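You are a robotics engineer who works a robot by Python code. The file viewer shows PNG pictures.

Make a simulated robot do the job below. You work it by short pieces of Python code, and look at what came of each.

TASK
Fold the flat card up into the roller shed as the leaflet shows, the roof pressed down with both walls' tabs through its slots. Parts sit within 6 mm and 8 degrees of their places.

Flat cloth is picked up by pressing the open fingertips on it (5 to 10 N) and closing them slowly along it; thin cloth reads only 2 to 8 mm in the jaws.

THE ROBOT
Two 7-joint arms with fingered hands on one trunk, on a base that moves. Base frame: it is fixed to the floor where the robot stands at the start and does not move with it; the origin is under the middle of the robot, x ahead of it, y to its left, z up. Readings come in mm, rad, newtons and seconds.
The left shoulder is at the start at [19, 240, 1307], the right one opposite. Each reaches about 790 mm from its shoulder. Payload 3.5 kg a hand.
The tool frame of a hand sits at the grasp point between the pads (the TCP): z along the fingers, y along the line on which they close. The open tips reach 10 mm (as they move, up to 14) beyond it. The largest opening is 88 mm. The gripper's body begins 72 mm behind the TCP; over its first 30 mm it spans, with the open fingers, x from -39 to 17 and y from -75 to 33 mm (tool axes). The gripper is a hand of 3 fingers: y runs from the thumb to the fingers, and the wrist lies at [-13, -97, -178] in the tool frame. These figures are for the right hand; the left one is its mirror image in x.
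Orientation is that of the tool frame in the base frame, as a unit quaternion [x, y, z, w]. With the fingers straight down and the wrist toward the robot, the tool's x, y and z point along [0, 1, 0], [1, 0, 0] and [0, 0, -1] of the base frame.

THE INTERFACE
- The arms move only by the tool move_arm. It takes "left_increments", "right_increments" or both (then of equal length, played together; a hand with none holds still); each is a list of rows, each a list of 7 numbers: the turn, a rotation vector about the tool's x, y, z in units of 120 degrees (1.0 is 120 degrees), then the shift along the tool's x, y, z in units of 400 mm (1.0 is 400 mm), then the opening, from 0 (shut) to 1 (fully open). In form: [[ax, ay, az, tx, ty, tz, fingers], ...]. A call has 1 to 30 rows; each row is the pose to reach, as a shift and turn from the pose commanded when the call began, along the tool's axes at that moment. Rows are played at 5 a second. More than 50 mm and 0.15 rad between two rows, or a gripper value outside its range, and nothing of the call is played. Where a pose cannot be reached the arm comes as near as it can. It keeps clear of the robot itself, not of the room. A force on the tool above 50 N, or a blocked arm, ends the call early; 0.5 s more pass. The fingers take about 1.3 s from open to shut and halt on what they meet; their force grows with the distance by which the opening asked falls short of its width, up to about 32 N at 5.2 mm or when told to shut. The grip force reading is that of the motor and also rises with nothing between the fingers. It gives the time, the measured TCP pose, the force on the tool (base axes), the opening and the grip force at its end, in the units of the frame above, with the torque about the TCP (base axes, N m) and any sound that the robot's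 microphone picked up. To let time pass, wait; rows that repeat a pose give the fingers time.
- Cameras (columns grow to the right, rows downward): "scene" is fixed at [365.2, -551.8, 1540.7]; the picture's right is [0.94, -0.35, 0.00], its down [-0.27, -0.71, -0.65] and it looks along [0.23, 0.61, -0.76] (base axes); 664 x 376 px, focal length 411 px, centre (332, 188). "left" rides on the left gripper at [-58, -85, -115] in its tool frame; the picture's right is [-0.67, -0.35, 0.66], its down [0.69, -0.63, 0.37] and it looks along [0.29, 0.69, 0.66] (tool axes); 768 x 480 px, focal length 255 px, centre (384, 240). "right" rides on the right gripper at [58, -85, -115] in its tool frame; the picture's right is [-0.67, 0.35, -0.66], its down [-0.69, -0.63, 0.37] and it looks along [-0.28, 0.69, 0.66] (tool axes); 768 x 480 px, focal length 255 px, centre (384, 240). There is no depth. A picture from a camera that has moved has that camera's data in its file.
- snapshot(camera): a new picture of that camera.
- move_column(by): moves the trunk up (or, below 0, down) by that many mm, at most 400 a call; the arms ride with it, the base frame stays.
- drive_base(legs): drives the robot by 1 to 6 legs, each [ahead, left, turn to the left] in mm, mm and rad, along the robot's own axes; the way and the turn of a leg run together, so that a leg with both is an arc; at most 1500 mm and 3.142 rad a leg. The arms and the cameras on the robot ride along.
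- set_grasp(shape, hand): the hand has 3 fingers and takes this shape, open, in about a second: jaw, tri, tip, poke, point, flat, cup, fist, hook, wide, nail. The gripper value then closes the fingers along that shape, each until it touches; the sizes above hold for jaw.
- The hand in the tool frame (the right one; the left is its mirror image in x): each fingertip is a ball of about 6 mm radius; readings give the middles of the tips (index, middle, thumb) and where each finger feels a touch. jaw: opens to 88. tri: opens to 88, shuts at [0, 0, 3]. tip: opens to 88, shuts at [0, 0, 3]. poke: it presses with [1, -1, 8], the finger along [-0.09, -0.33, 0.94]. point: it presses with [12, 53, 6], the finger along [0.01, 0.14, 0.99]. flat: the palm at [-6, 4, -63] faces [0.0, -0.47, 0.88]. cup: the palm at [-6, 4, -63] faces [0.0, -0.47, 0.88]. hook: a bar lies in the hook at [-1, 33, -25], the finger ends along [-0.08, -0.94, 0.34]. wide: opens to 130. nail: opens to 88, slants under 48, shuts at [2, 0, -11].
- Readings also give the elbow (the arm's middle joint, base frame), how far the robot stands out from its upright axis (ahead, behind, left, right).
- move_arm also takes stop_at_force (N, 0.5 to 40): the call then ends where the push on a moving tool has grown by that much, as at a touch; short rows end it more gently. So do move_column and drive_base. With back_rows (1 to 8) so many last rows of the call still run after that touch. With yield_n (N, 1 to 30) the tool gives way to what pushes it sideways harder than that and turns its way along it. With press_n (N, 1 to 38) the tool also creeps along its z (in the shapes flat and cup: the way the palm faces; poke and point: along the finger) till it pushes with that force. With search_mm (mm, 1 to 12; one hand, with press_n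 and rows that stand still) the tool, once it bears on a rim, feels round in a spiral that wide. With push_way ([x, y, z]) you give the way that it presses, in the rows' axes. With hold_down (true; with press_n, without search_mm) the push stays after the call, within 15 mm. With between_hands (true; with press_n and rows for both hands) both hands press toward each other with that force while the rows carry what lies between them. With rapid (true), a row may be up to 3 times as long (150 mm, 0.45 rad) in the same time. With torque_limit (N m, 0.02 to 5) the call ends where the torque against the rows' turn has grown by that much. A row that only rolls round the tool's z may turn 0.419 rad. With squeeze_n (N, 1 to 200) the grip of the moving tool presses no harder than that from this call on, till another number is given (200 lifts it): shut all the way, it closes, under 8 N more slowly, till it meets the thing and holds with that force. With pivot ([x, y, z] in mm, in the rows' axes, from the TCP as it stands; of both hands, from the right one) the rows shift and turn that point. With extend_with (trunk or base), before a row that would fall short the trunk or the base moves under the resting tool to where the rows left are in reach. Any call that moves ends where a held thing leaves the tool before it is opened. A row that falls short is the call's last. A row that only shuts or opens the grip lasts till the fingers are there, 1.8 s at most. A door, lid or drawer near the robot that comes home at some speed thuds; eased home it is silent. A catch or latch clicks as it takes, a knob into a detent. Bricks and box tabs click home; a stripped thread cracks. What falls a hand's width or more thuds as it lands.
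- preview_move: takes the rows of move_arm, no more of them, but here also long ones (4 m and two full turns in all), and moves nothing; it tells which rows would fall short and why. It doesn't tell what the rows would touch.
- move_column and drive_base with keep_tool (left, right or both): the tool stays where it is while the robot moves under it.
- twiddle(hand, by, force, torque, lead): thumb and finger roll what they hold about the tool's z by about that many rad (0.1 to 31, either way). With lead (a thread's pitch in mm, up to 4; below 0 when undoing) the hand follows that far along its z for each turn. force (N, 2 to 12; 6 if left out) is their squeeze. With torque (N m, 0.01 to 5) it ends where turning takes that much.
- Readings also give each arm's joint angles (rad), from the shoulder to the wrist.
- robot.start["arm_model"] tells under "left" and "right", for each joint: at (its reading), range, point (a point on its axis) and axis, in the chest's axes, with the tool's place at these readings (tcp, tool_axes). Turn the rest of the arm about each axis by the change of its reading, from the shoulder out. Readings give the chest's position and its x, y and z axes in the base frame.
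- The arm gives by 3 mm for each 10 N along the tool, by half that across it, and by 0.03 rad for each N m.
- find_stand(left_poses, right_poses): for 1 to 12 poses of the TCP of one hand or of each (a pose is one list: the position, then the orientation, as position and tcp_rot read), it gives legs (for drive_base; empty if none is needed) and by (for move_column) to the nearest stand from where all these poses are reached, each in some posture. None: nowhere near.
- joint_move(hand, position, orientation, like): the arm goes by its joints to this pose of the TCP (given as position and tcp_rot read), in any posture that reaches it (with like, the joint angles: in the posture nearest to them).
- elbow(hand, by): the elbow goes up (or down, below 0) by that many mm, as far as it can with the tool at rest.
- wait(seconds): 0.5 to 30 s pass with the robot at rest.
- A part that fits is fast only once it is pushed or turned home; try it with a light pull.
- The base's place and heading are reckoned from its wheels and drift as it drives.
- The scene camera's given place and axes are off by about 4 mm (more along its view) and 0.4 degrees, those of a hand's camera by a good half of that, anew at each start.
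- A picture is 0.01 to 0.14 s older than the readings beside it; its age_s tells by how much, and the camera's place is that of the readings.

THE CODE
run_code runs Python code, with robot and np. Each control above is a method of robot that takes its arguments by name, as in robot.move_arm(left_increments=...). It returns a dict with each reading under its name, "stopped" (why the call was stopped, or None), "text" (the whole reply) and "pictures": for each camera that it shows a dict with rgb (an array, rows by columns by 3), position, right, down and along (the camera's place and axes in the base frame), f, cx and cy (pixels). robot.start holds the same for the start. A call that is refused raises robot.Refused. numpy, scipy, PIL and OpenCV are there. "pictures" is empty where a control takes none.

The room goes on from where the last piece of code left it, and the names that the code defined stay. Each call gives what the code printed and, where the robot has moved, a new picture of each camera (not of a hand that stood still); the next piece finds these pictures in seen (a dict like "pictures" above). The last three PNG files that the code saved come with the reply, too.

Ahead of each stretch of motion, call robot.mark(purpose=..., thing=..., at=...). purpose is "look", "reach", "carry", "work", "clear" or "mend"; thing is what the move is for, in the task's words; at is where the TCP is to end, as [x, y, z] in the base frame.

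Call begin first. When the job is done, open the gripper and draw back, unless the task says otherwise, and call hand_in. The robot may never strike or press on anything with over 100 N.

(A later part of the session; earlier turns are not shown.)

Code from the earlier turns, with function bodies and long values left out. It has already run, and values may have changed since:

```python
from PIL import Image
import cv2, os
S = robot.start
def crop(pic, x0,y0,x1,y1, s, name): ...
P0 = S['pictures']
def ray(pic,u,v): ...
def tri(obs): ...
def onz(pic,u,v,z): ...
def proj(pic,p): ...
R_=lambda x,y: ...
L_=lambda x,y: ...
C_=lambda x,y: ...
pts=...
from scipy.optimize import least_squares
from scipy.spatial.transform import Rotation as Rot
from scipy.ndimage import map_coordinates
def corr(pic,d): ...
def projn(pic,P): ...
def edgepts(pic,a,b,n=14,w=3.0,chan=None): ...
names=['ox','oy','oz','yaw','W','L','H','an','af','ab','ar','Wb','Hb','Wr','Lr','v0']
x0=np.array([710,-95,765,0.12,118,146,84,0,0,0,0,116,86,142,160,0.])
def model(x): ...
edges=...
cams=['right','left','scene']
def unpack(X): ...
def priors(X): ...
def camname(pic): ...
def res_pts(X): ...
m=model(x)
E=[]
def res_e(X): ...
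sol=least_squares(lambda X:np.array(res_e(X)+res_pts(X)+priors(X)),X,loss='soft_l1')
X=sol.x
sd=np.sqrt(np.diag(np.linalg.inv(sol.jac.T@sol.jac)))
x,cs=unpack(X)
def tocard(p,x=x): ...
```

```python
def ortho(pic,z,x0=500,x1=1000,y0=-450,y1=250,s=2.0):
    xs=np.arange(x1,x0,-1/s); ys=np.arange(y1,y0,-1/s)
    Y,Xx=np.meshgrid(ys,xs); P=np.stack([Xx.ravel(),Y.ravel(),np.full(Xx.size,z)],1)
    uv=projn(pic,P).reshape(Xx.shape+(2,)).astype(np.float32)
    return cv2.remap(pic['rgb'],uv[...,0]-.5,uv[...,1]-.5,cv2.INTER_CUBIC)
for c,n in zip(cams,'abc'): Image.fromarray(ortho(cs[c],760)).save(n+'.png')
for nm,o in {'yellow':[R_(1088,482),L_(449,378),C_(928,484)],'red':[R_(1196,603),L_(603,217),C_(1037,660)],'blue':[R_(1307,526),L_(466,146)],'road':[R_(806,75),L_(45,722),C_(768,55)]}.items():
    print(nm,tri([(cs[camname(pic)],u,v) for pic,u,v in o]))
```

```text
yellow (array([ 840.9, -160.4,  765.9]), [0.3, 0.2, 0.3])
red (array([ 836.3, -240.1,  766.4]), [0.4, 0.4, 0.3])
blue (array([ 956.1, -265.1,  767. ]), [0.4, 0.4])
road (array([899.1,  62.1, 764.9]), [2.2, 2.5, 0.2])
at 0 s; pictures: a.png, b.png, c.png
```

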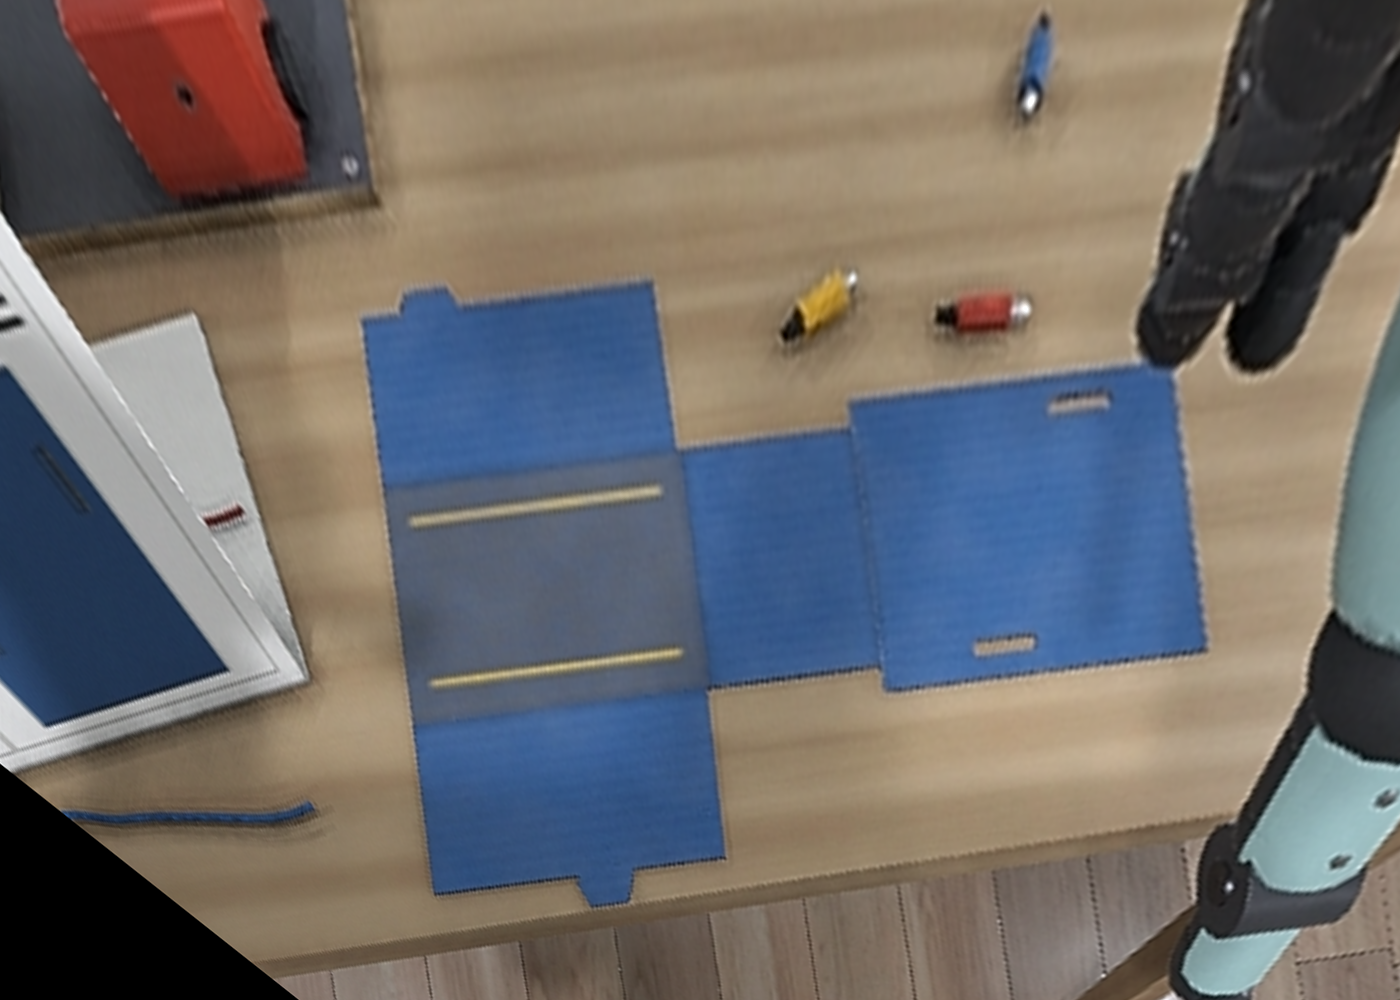

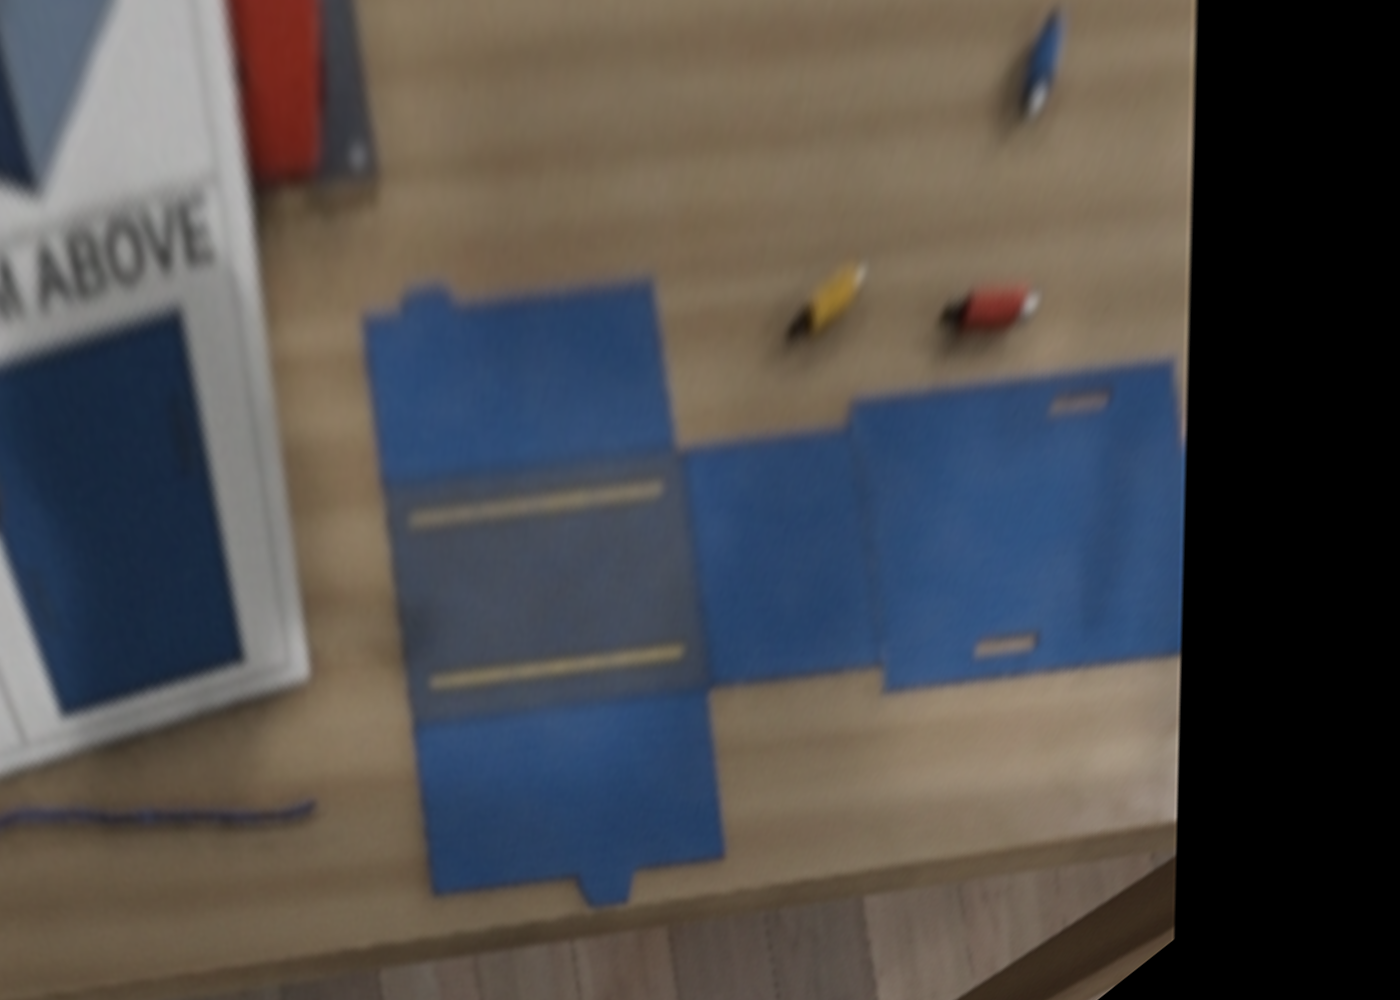

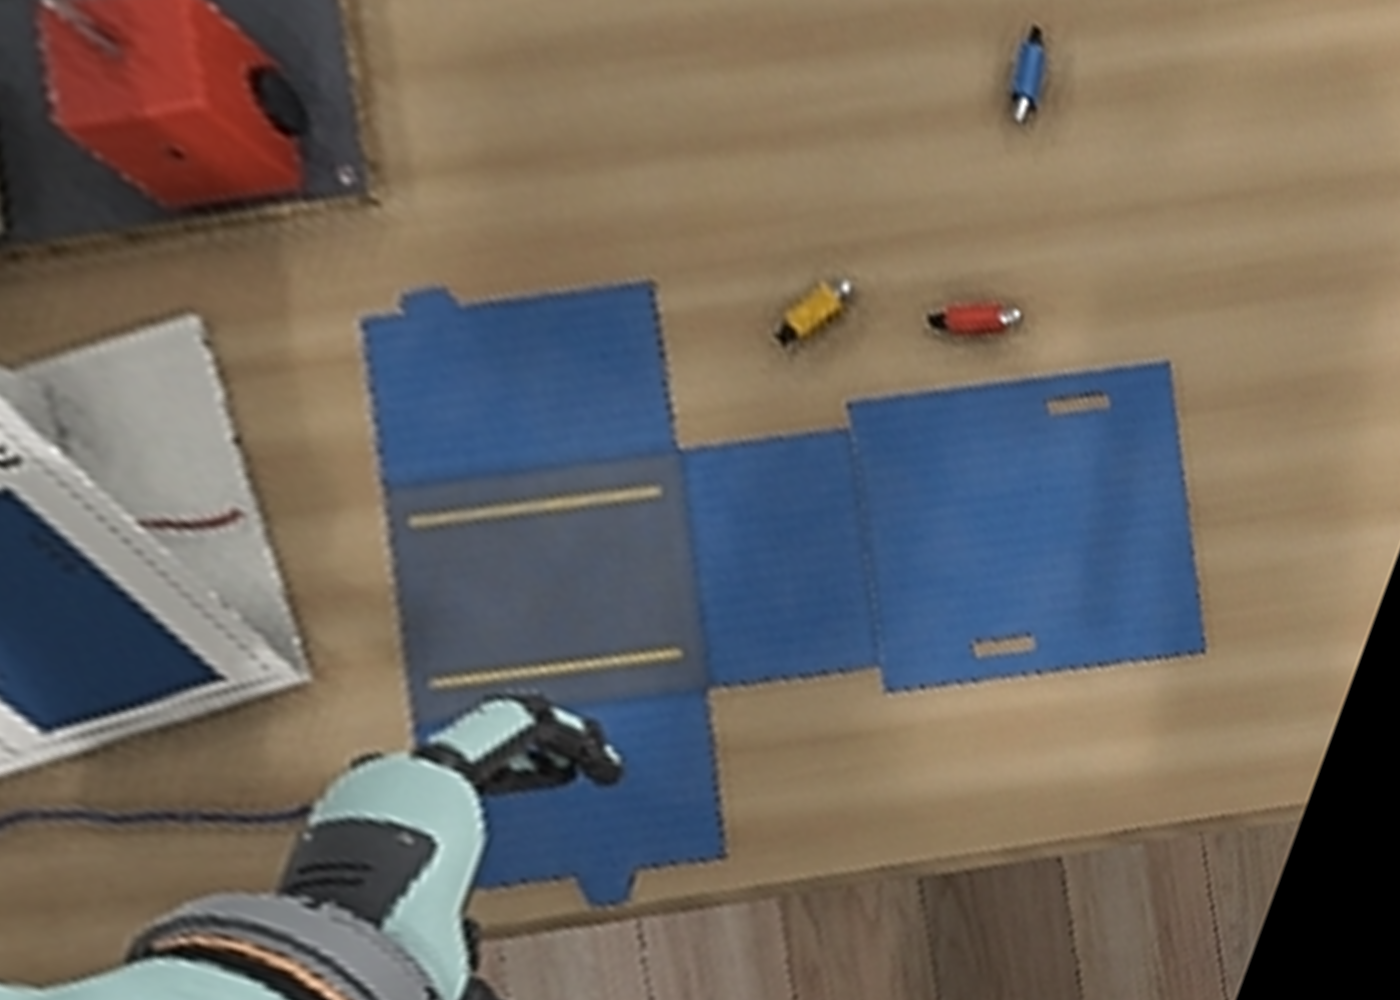

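```python
x[0]+= -np.sin(x[3])*x[15]; x[1]+=np.cos(x[3])*x[15]; x[5]-=x[15]; x[12]+=x[15]; x[15]=0
card=x.copy(); print(dict(zip(names,np.round(card,3))))
def CR(): return Rot.from_euler('z',card[3]).as_matrix()
def C2B(p): return card[:3]+CR()@np.array(p,float)
def B2C(p): return CR().T@(np.array(p,float)-card[:3])
for nm,o in {'top right':[(cs['scene'],250+935/6,385/6),(cs['left'],317.5,110.5)],
 'bottom left':[(cs['scene'],250+85/6,557/6),(cs['left'],250+358/4,100+1072/4)],
 'bottom right':[(cs['scene'],250+598/6,1045/6),(cs['left'],250+793/4,100+408/4)]}.items():
    p,e=tri(o);print(nm,p,B2C(p),e)
def ORI(yaw=0,pitch=0,roll=0):
    # card frame: yaw = heading of tool y from +u; pitch>0 lowers the fingers' side; roll about tool y
    R0=np.array([[0,1,0],[1,0,0],[0,0,-1.]]).T
    return CR()@Rot.from_euler('z',yaw,degrees=True).as_matrix()@R0@Rot.from_euler('x',pitch,degrees=True).as_matrix()@Rot.from_euler('y',roll,degrees=True).as_matrix()
print(B2C(card[:3]+ORI(0,10)[:,1]*100))
def pose7(p,R): return list(map(float,p))+list(map(float,Rot.from_matrix(R).as_quat()))
Lp=[pose7(C2B([130,50,15]),ORI(0,10)),pose7(C2B([-130,100,15]),ORI(0,-10)),pose7(C2B([-60,120,80]),ORI(0,0)),pose7(C2B([20,50,80]),ORI(0,-10))]
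Rp=[pose7(C2B([0,-50,8]),ORI(60,0)),pose7(C2B([-50,-120,10]),ORI(0,-10)),pose7(C2B([0,-20,200]),ORI(60,0)),pose7(C2B([0,90,100]),ORI(60,0))]
r=robot.find_stand(left_poses=Lp,right_poses=Rp);print(r)
crop(P0['scene'],100,0,260,120,7,'a.png'); crop(P0['scene'],200,120,380,260,7,'b.png')
```

```text
{'ox': np.float64(715.419), 'oy': np.float64(-95.087), 'oz': np.float64(760.286), 'yaw': np.float64(0.125), 'W': np.float64(121.023), 'L': np.float64(147.492), 'H': np.float64(84.722), 'an': np.float64(-0.004), 'af': np.float64(0.003), 'ab': np.float64(0.003), 'ar': np.float64(0.002), 'Wb': np.float64(119.752), 'Hb': np.float64(88.81), 'Wr': np.float64(145.925), 'Lr': np.float64(161.904), 'v0': np.float64(0.0)}
top right [ 800.6  139.1 1025.3] [113.6 221.8 265. ] [0.0, 0.0]
bottom left [538.5 503.4 757.8] [-101.2  615.8   -2.5] [0.4, 0.4]
bottom right [661.1  95.3 760. ] [-30.2 195.6  -0.3] [0.3, 0.3]
[ 98.5  -0.  -17.4]
{'stopped': None, 'text': 'legs: [[300.0, -75.0, 0.0]]\nby: -200.0', 'legs': [[300.0, -75.0, 0.0]], 'by': -200.0, 'pictures': {}}
at 0 s; pictures: scene, a.png, b.png
```

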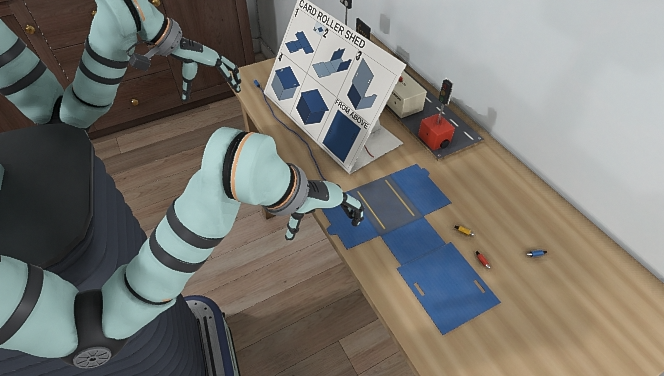

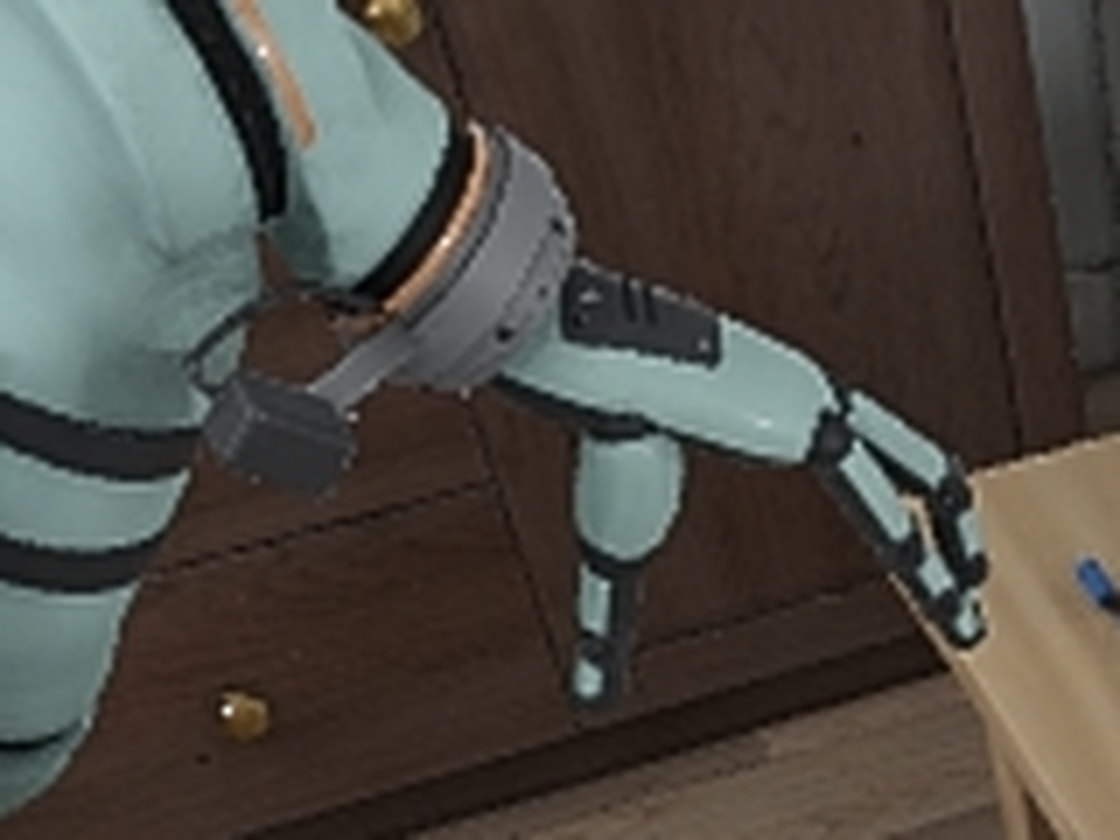

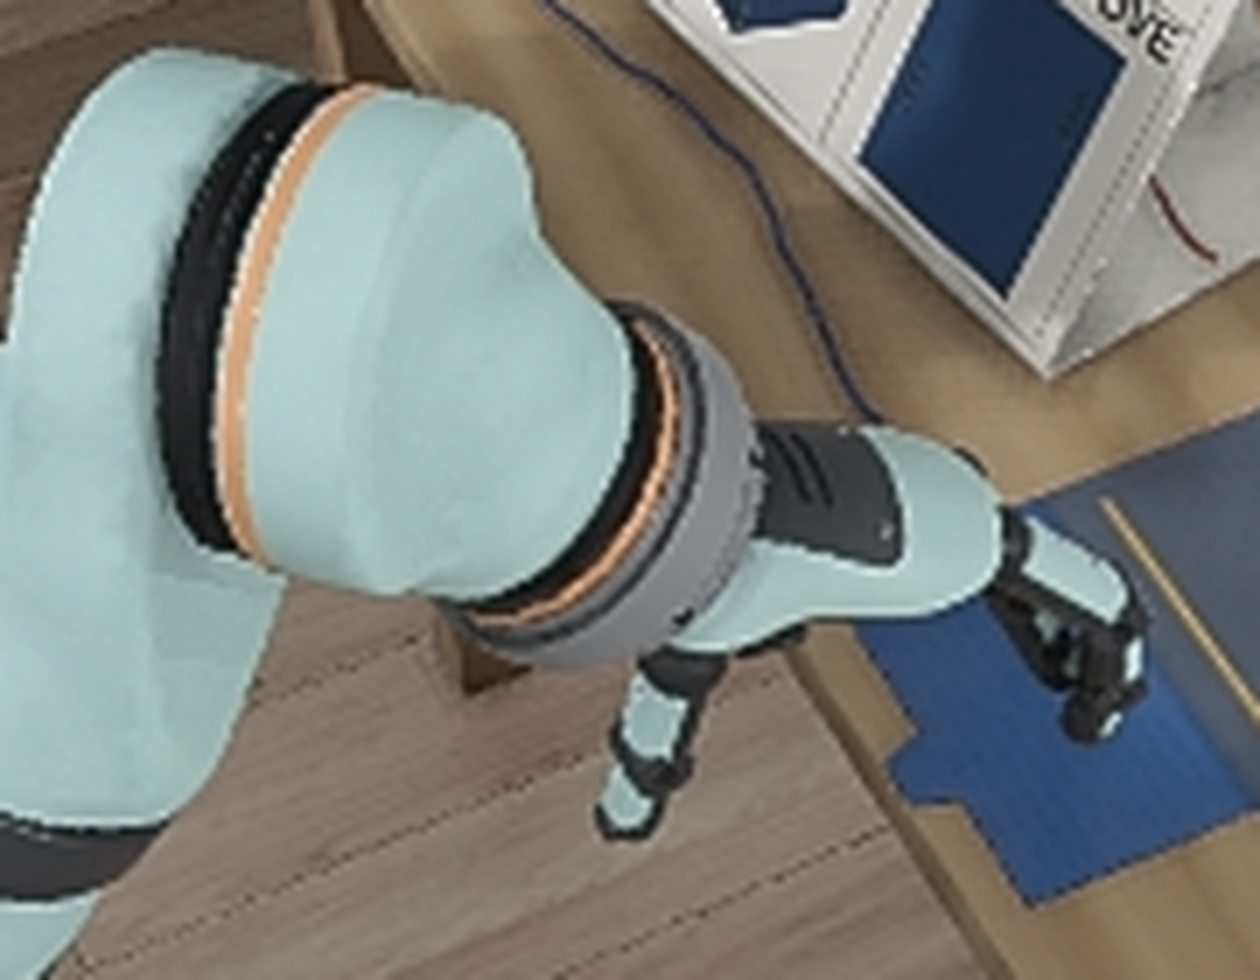

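```python
AM=S['arm_model']
def fk(h,q):
    a=AM[h]; Rm=np.eye(3); t=np.zeros(3); ps=[];ax=[]
    for i in range(7):
        p=np.array(a['point'][i]); w=np.array(a['axis'][i]); w=w/np.linalg.norm(w)
        ps.append(Rm@p+t); ax.append(Rm@w)
        Ri=Rot.from_rotvec(w*(q[i]-a['at'][i])).as_matrix()
        t=t+Rm@(p-Ri@p); Rm=Rm@Ri
    return Rm@np.array(a['tcp'])+t, Rm@np.array(a['tool_axes']).T, np.array(ps), np.array(ax)
def ik(h,p,Rm,q0,cp,cR,it=60):
    p=cR.T@(p-cp); Rm=cR.T@Rm; q=np.array(q0,float); rg=np.array(AM[h]['range'])
    for _ in range(it):
        P,Rq,ps,ax=fk(h,q)
        e=np.r_[(p-P)/200,Rot.from_matrix(Rm@Rq.T).as_rotvec()]
        J=np.vstack([np.cross(ax,P-ps).T/200,ax.T])
        Ji=J.T@np.linalg.inv(J@J.T+1e-3*np.eye(6))
        mid=rg.mean(1);hw=(rg[:,1]-rg[:,0])/2
        dq=Ji@e+(np.eye(7)-Ji@J)@(-0.1*((q-mid)/hw)**3)
        dq*=min(1,0.15/np.abs(dq).max()); q=np.clip(q+dq,rg[:,0]+.02,rg[:,1]-.02)
    return q,np.linalg.norm(e[:3])*200,np.linalg.norm(e[3:]),cp+cR@ps[3]
np.set_printoptions(precision=2)
for (ur,vr,dz) in [(-400,-20,-150),(-400,20,-120),(-430,0,-200)]:
    cR=CR(); cp=C2B([ur-23,vr,0]); cp[2]=1307+dz
    print('stand',ur,vr,dz,C2B([ur,vr,0]))
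    for h,ps in (('left',Lp),('right',Rp)):
        for p in ps:
            q,ep,er,el=ik(h,np.array(p[:3]),Rot.from_quat(p[3:]).as_matrix(),AM[h]['at'],cp,cR)
            print(h,B2C(p[:3]).round(),q,round(ep,1),round(er,3),B2C(el).round())
```

```text
stand -400 -20 -150 [ 321.   -164.61  760.29]
left [130.  50.  15.] [ 0.72  0.23 -0.65  1.29  0.79 -1.62  1.24] 0.0 0.0 [-157.  244.  191.]
left [-130.  100.   15.] [-0.29  0.38 -0.78  2.34 -0.06 -1.51  1.23] 0.0 0.0 [-456.  312.  118.]
left [-60. 120.  80.] [ 0.02  0.23 -0.48  2.34  0.6  -2.09  1.22] 0.0 0.0 [-352.  276.  102.]
left [20. 50. 80.] [ 0.24  0.16 -0.63  2.05  0.32 -1.83  1.26] 0.0 0.0 [-286.  248.  112.]
right [  0. -50.   8.] [ 0.48  0.46 -0.79  1.76  1.1  -1.28  0.24] 0.0 0.0 [-220. -361.  162.]
right [ -50. -120.   10.] [-0.07  0.25 -0.68  2.13  0.06 -1.52  1.17] 0.0 0.0 [-386. -317.  101.]
right [ -0. -20. 200.] [ 0.98  0.62 -0.85  2.01  1.51 -1.56  0.79] 0.0 0.0 [-115. -371.  287.]
right [  0.  90. 100.] [ 0.91  0.25 -1.02  1.66  1.14 -1.39  0.72] 0.0 0.0 [-123. -270.  230.]
stand -400 20 -120 [ 316.03 -124.92  760.29]
left [130.  50.  15.] [ 0.77  0.14 -0.74  1.11  0.71 -1.49  1.26] 0.0 0.0 [-151.  251.  226.]
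left [-130.  100.   15.] [-0.25  0.3  -0.88  2.18 -0.18 -1.47  1.31] 0.0 0.0 [-445.  326.  138.]
left [-60. 120.  80.] [ 0.02  0.18 -0.61  2.23  0.43 -1.97  1.24] 0.0 0.0 [-354.  298.  129.]
left [20. 50. 80.] [ 0.26  0.11 -0.72  1.91  0.2  -1.74  1.32] 0.0 0.0 [-282.  269.  142.]
right [  0. -50.   8.] [ 0.38  0.49 -0.71  1.73  1.12 -1.22  0.06] 0.0 0.0 [-247. -336.  183.]
right [ -50. -120.   10.] [-0.13  0.35 -0.62  2.08  0.06 -1.34  1.12] 0.0 0.0 [-403. -306.  139.]
right [ -0. -20. 200.] [ 0.82  0.68 -0.78  2.05  1.48 -1.54  0.66] 0.0 0.0 [-147. -360.  288.]
right [  0.  90. 100.] [ 0.77  0.32 -0.96  1.71  1.1  -1.37  0.6 ] 0.0 0.0 [-149. -261.  232.]
stand -430 0 -200 [ 288.75 -148.49  760.29]
left [130.  50.  15.] [ 0.88  0.2  -0.64  1.19  0.88 -1.69  1.26] 0.0 0.0 [-156.  243.  176.]
left [-130.  100.   15.] [-0.17  0.22 -0.74  2.39  0.08 -1.76  1.17] 0.0 0.0 [-448.  288.   51.]
left [-60. 120.  80.] [ 0.17  0.02 -0.38  2.31  0.69 -2.37  1.23] 0.0 0.0 [-335.  233.   56.]
left [20. 50. 80.] [ 0.42  0.1  -0.57  2.    0.46 -2.    1.32] 0.0 0.0 [-266.  243.   82.]
right [  0. -50.   8.] [ 0.58  0.52 -0.72  1.78  1.26 -1.38  0.27] 0.0 0.0 [-223. -354.  138.]
right [ -50. -120.   10.] [ 0.03  0.25 -0.57  2.2   0.28 -1.7   1.14] 0.0 0.0 [-380. -299.   53.]
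right [ -0. -20. 200.] [ 1.08  0.68 -0.78  1.93  1.68 -1.59  0.72] 0.0 0.0 [-134. -360.  274.]
right [  0.  90. 100.] [ 1.02  0.33 -0.95  1.66  1.3  -1.44  0.69] 0.0 0.0 [-132. -264.  215.]
at 0 s; pictures: none, as the robot has not moved
```

```python
from PIL import ImageDraw
pic=cs['scene']; s=3.5
im=Image.fromarray(np.clip(255*(pic['rgb']/255.)**0.6,0,255).astype(np.uint8)).crop((0,60,330,376)).resize((int(330*s),int(316*s)),Image.LANCZOS)
im.save('a.png')
d=ImageDraw.Draw(im)
for z,col in ((250,'white'),(600,'yellow'),(750,'red'),(900,'lime'),(1000,'cyan')):
    for r_ in (150,200,250):
        a=np.linspace(-1.6,1.6,40); uv=projn(pic,np.c_[r_*np.cos(a),r_*np.sin(a),np.full(40,z)])
        d.line([tuple((p-[0,60])*s) for p in uv],fill=col)
im.save('b.png')
crop(P0['left'],600,330,768,480,5,'c.png')
```

```text
at 0 s; pictures: a.png, b.png, c.png
```

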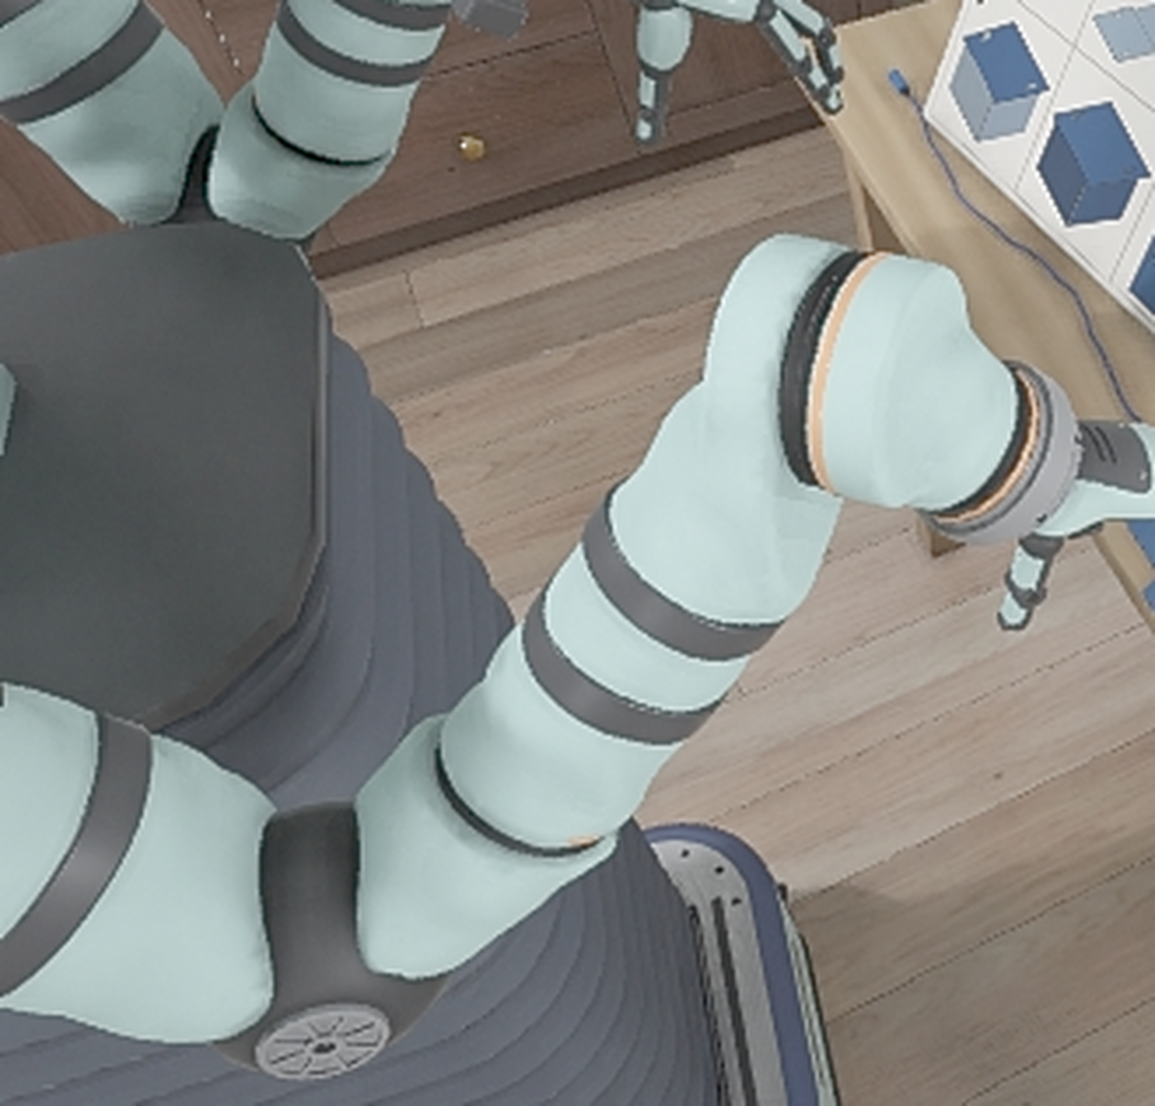

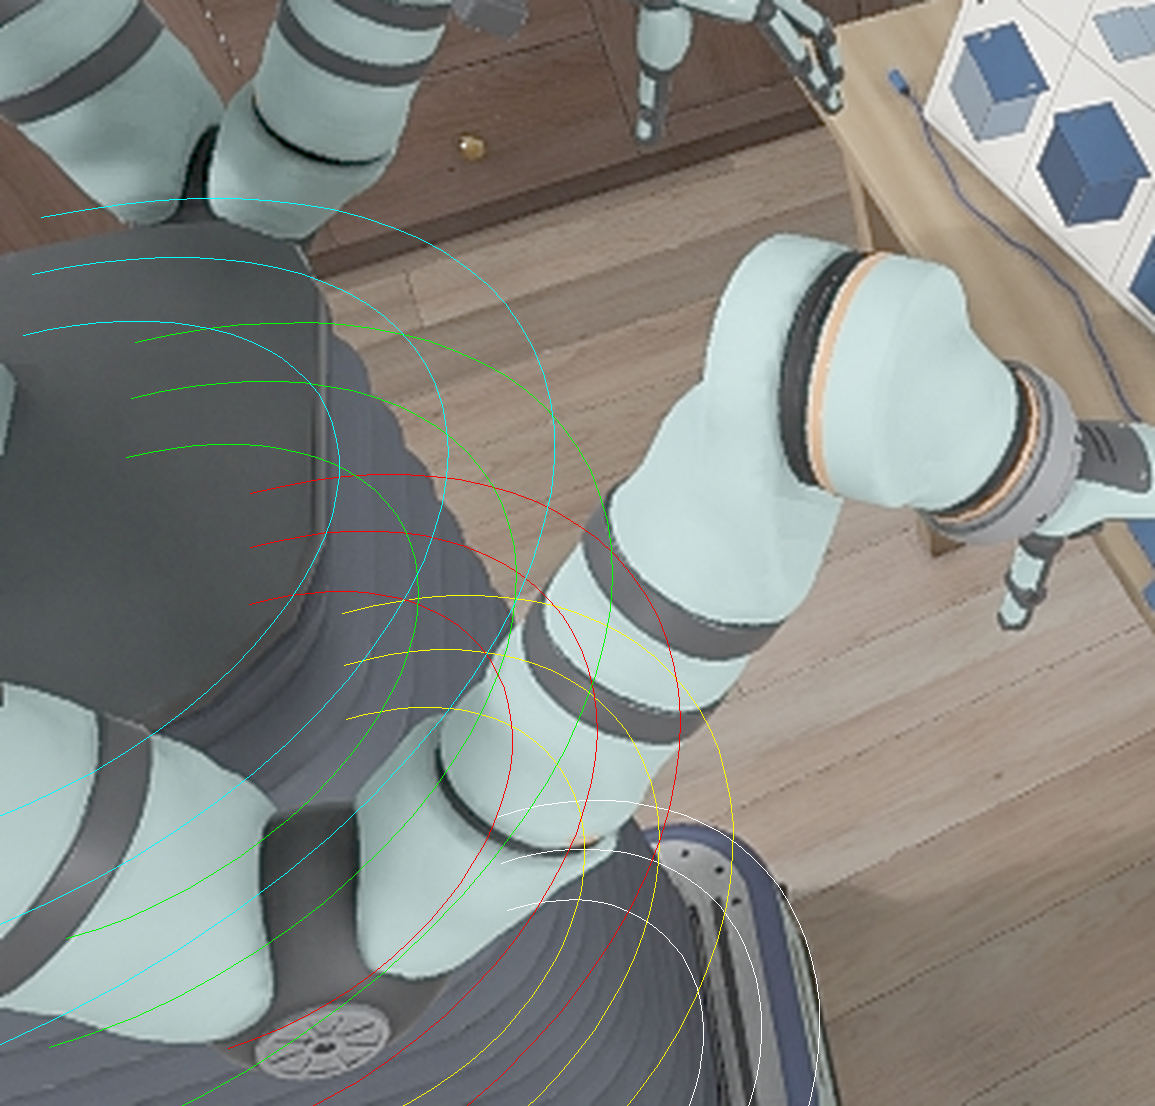

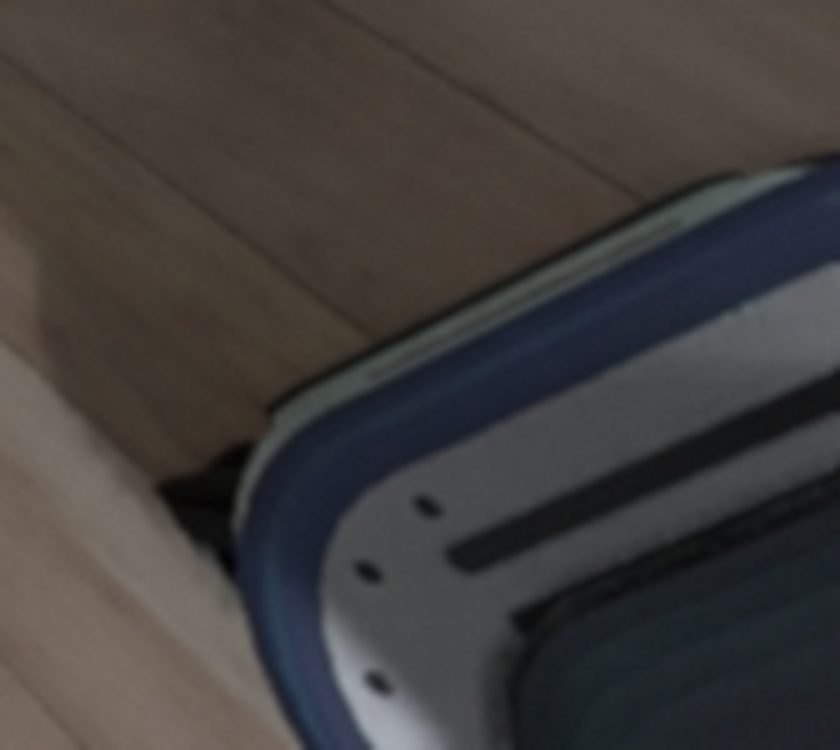

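```python
robot.mark(purpose="reach", thing="flat card", at=[670,28,900])
r=robot.move_column(by=-150); print(r['text'])
```

```text
t: 2.4
left_position: [376.9, 145.3, 903.0]
left_tcp_rot: [0.707, 0.708, 0.001, 0.0]
left_wrist_force: [0.0, -0.4, 0.3]
left_wrist_torque: [-0.01, -0.01, 0.02]
left_grip_width: 87.9
left_grip_force: 0.0
left_shape: jaw
left_fingertips: [[-4.3, 48.7, 2.4], [8.8, 49.9, 3.0], [0.0, -49.2, 0.7]]
left_joint angles: [0.323, 0.185, -0.356, 2.478, 1.047, -2.653, 1.56]
left_elbow: [139.6, 280.8, 862.7]
right_position: [479.1, -216.8, 886.9]
right_tcp_rot: [0.707, 0.707, 0.0, -0.002]
right_wrist_force: [0.0, 0.7, 0.4]
right_wrist_torque: [-0.01, -0.01, 0.0]
right_grip_width: 87.8
right_grip_force: 0.2
right_shape: jaw
right_fingertips: [[4.6, 49.0, 1.9], [-9.1, 50.1, 3.2], [0.2, -50.6, 0.9]]
right_joint angles: [0.475, -0.194, 0.237, 2.145, 0.6, -2.197, 0.571]
right_elbow: [170.6, -175.2, 877.0]
trunk travel left (down, up): [-231.0, 224.0]
robot x, y, heading: [-1.6, -1.0, -0.003]
stands out: [543.0, 230.0, 346.0, 310.0]
chest position: [12.1, 0.1, 1153.3]
chest axes: [[0.9908, 0.0, -0.1352], [0.0, 1.0, -0.0002], [0.1352, 0.0002, 0.9908]]
at 2 s; pictures: scene, right, left
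```

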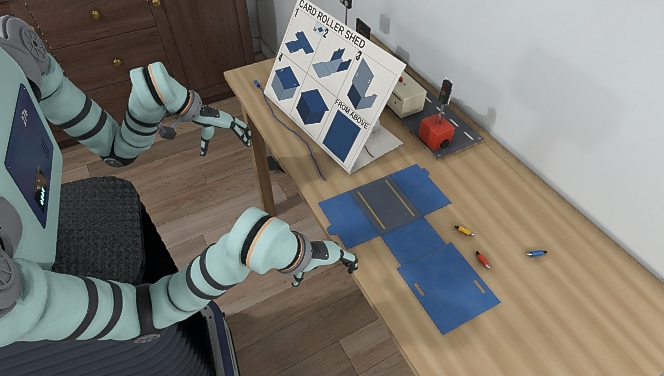

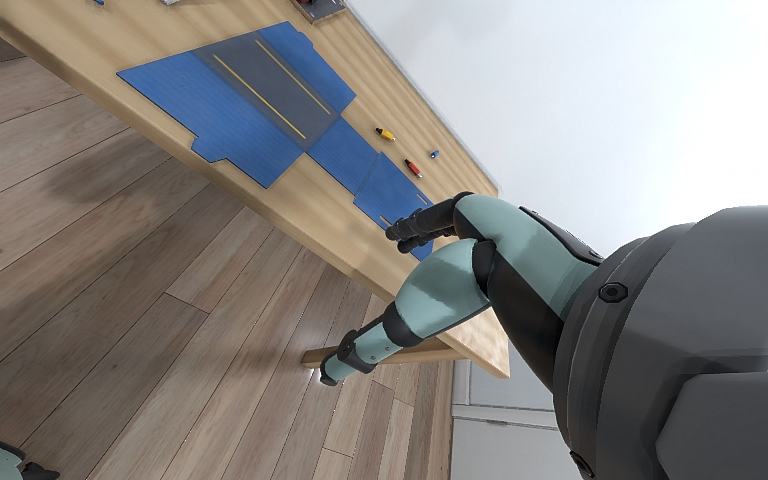

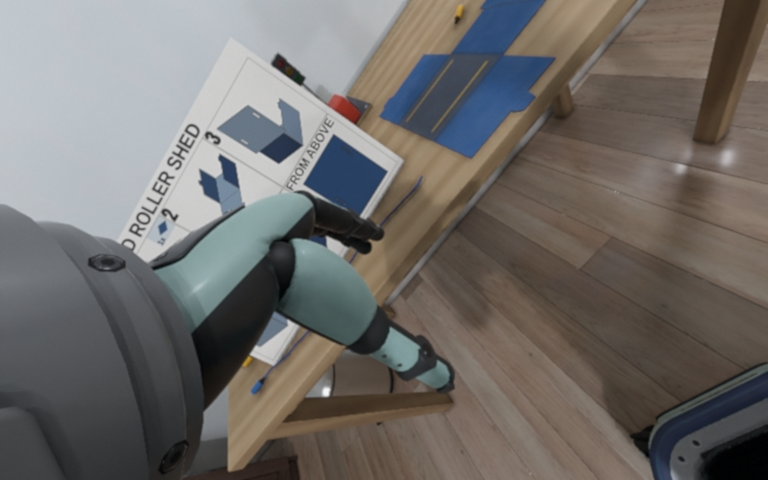

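```python
P1=dict(seen); r1=r
crop(P1['right'],160,110,300,210,9,'a.png')
tg=C2B([-440,-20,0]); th=card[3]+0.003
d=Rot.from_euler('z',0.003-th/2).apply([tg[0]+1.6,tg[1]+1.0,0]); print(d,th)
robot.mark(purpose="reach", thing="flat card", at=list(map(float,C2B([-61,127,143]))))
r=robot.drive_base(legs=[[float(d[0]),float(d[1]),float(th)]]); print(r['text'])
```

```text
[ 272.15 -185.45    0.  ] 0.1275200197908406
t: 4.4
left_position: [637.6, 27.9, 900.5]
left_tcp_rot: [0.658, 0.753, 0.0, -0.003]
left_wrist_force: [0.5, 0.1, -1.1]
left_wrist_torque: [0.01, 0.02, 0.01]
left_grip_width: 87.9
left_grip_force: 0.0
left_shape: jaw
left_fingertips: [[-4.3, 48.7, 2.4], [8.8, 49.9, 3.0], [0.0, -49.2, 0.7]]
left_joint angles: [0.318, 0.185, -0.358, 2.484, 1.045, -2.655, 1.56]
left_elbow: [380.9, 127.5, 862.8]
right_position: [786.6, -318.3, 885.0]
right_tcp_rot: [0.658, 0.753, -0.001, -0.002]
right_wrist_force: [-0.5, -1.3, 0.1]
right_wrist_torque: [0.0, 0.04, -0.05]
right_grip_width: 87.8
right_grip_force: 0.1
right_shape: jaw
right_fingertips: [[4.6, 49.0, 1.9], [-9.1, 50.1, 3.2], [0.2, -50.6, 0.9]]
right_joint angles: [0.468, -0.195, 0.232, 2.152, 0.597, -2.197, 0.571]
right_elbow: [474.6, -313.7, 874.7]
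trunk travel left (down, up): [-230.0, 224.0]
robot x, y, heading: [283.8, -166.7, 0.133]
stands out: [545.0, 257.0, 345.0, 312.0]
chest position: [298.7, -166.6, 1154.3]
chest axes: [[0.9813, 0.1324, -0.1396], [-0.1334, 0.9911, 0.0022], [0.1386, 0.0164, 0.9902]]
at 4 s; pictures: scene, right, left, a.png
```

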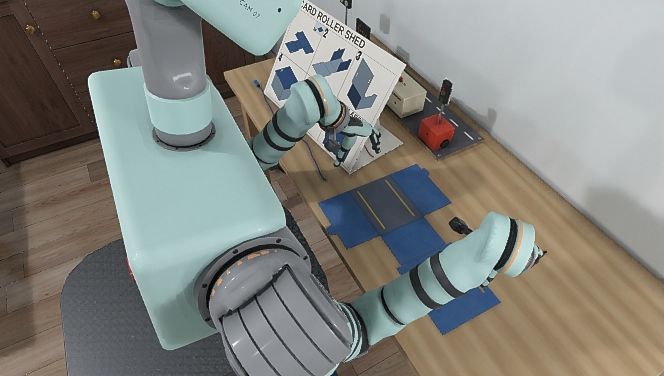

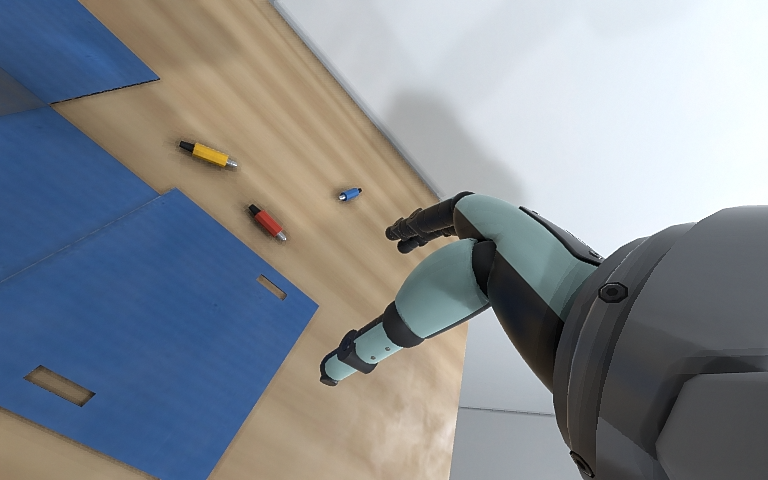

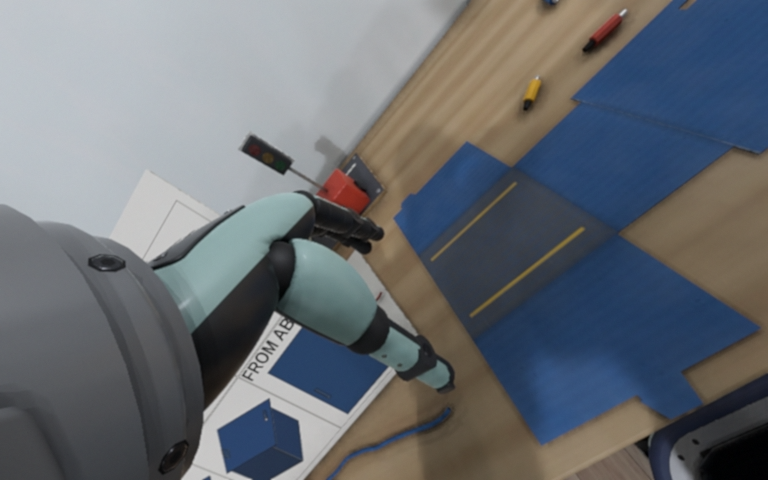

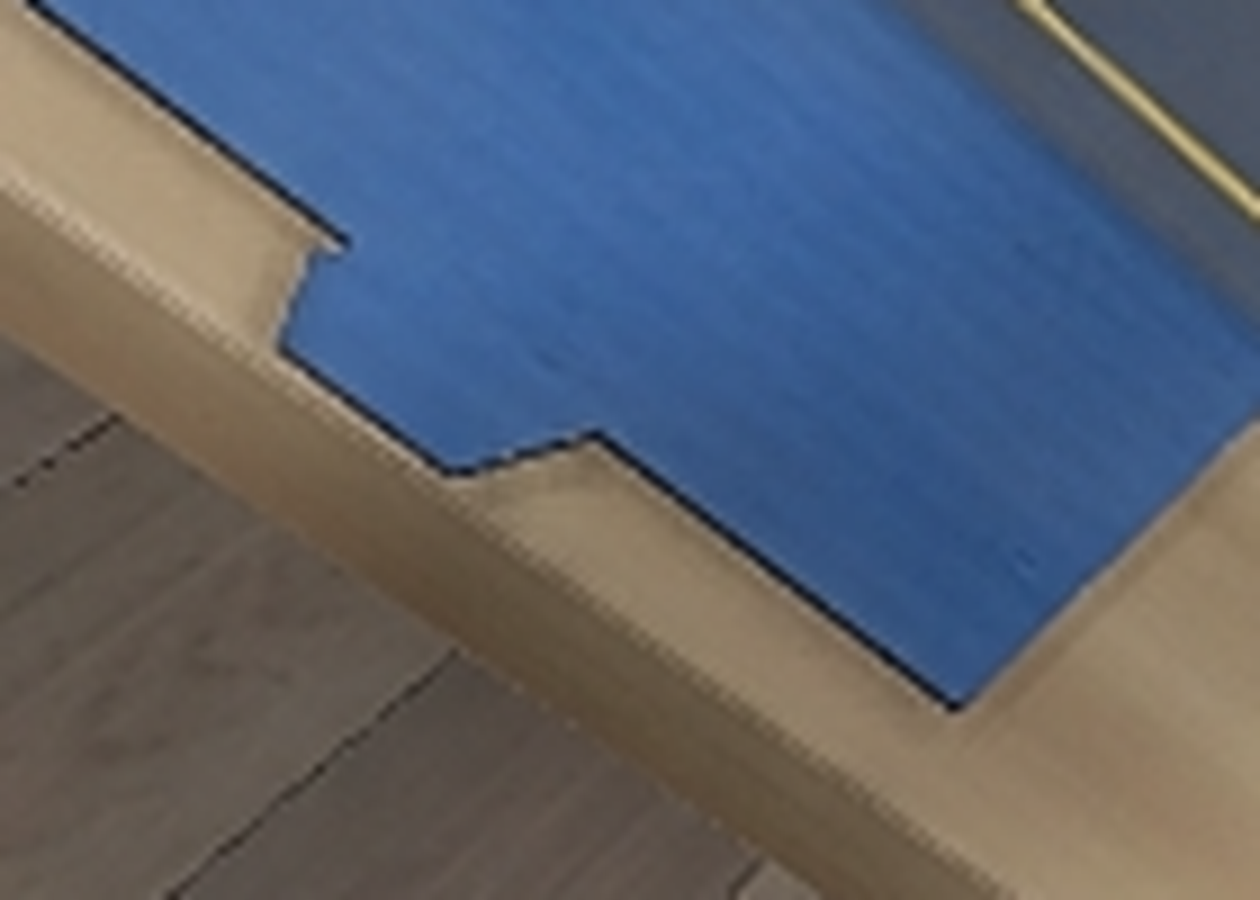

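```python
P2=dict(seen); r2=r
def Rof(r,h): return Rot.from_quat(r[h+'_tcp_rot']).as_matrix()
def handcam(pic,Rt,d):
    return corr(pic,np.r_[Rt@d[:3],Rt@d[3:6]])
def odo(pic,o):  # odometry frame -> start frame
    Rz=Rot.from_euler('z',o[2]).as_matrix(); c=np.array([715,-95,0.]); q=dict(pic)
    q['position']=Rz@(pic['position']-c)+c+[o[0],o[1],0]
    for k in ('right','down','along'): q[k]=Rz@pic[k]
    return q
views=[('scene',P1['scene'],None,0)]+[(h,P[h],Rof(rr,h),dr) for P,rr,dr in ((P0,S,0),(P1,r1,0),(P2,r2,1)) for h in ('left','right')]
def vcams(X):
    out=[]
    for i,(h,pic,Rt,dr) in enumerate(views):
        if h=='scene': q=corr(pic,X[16:22])
        else: q=handcam(pic,Rt,X[22:28] if h=='left' else X[28:34])
        if dr: q=odo(q,X[34:37])
        q=corr(q,X[37+6*i:43+6*i]); out.append(q)
    return out
def pri2(X):
    return np.r_[X[16:19]/4,X[19:22]/.007,X[22:25]/2,X[25:28]/.004,X[28:31]/2,X[31:34]/.004,X[34:36]/10,X[36]/.02,X[15]/.01,(X[37:].reshape(-1,6)/[.3,.3,.3,.001,.001,.001]).ravel()]
X2=np.r_[card,X[28:34],Rof(S,'left').T@X[22:25],Rof(S,'left').T@X[25:28],Rof(S,'right').T@X[16:19],Rof(S,'right').T@X[19:22],np.zeros(3+6*len(views))]
def draw(pic,segs,name,s=2,box=None):
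    if box is None: box=(0,0,pic['rgb'].shape[1],pic['rgb'].shape[0])
    im=Image.fromarray(pic['rgb']).crop(box).resize((int((box[2]-box[0])*s),int((box[3]-box[1])*s)),Image.LANCZOS); d=ImageDraw.Draw(im)
    for a,b in segs:
        if min((a-pic['position'])@pic['along'],(b-pic['position'])@pic['along'])<10: continue
        uv=(projn(pic,[a,b])-box[:2])*s; d.line([tuple(uv[0]),tuple(uv[1])],fill='red')
    im.save(name)
vc=vcams(X2); m=model(card)
draw(vc[5],[(m[a],m[b]) for a,b in edges],'a.png'); draw(vc[6],[(m[a],m[b]) for a,b in edges],'b.png')
crop(P2['right'],0,340,130,440,10,'c.png')
```

```text
at 4 s; pictures: a.png, b.png, c.png
```

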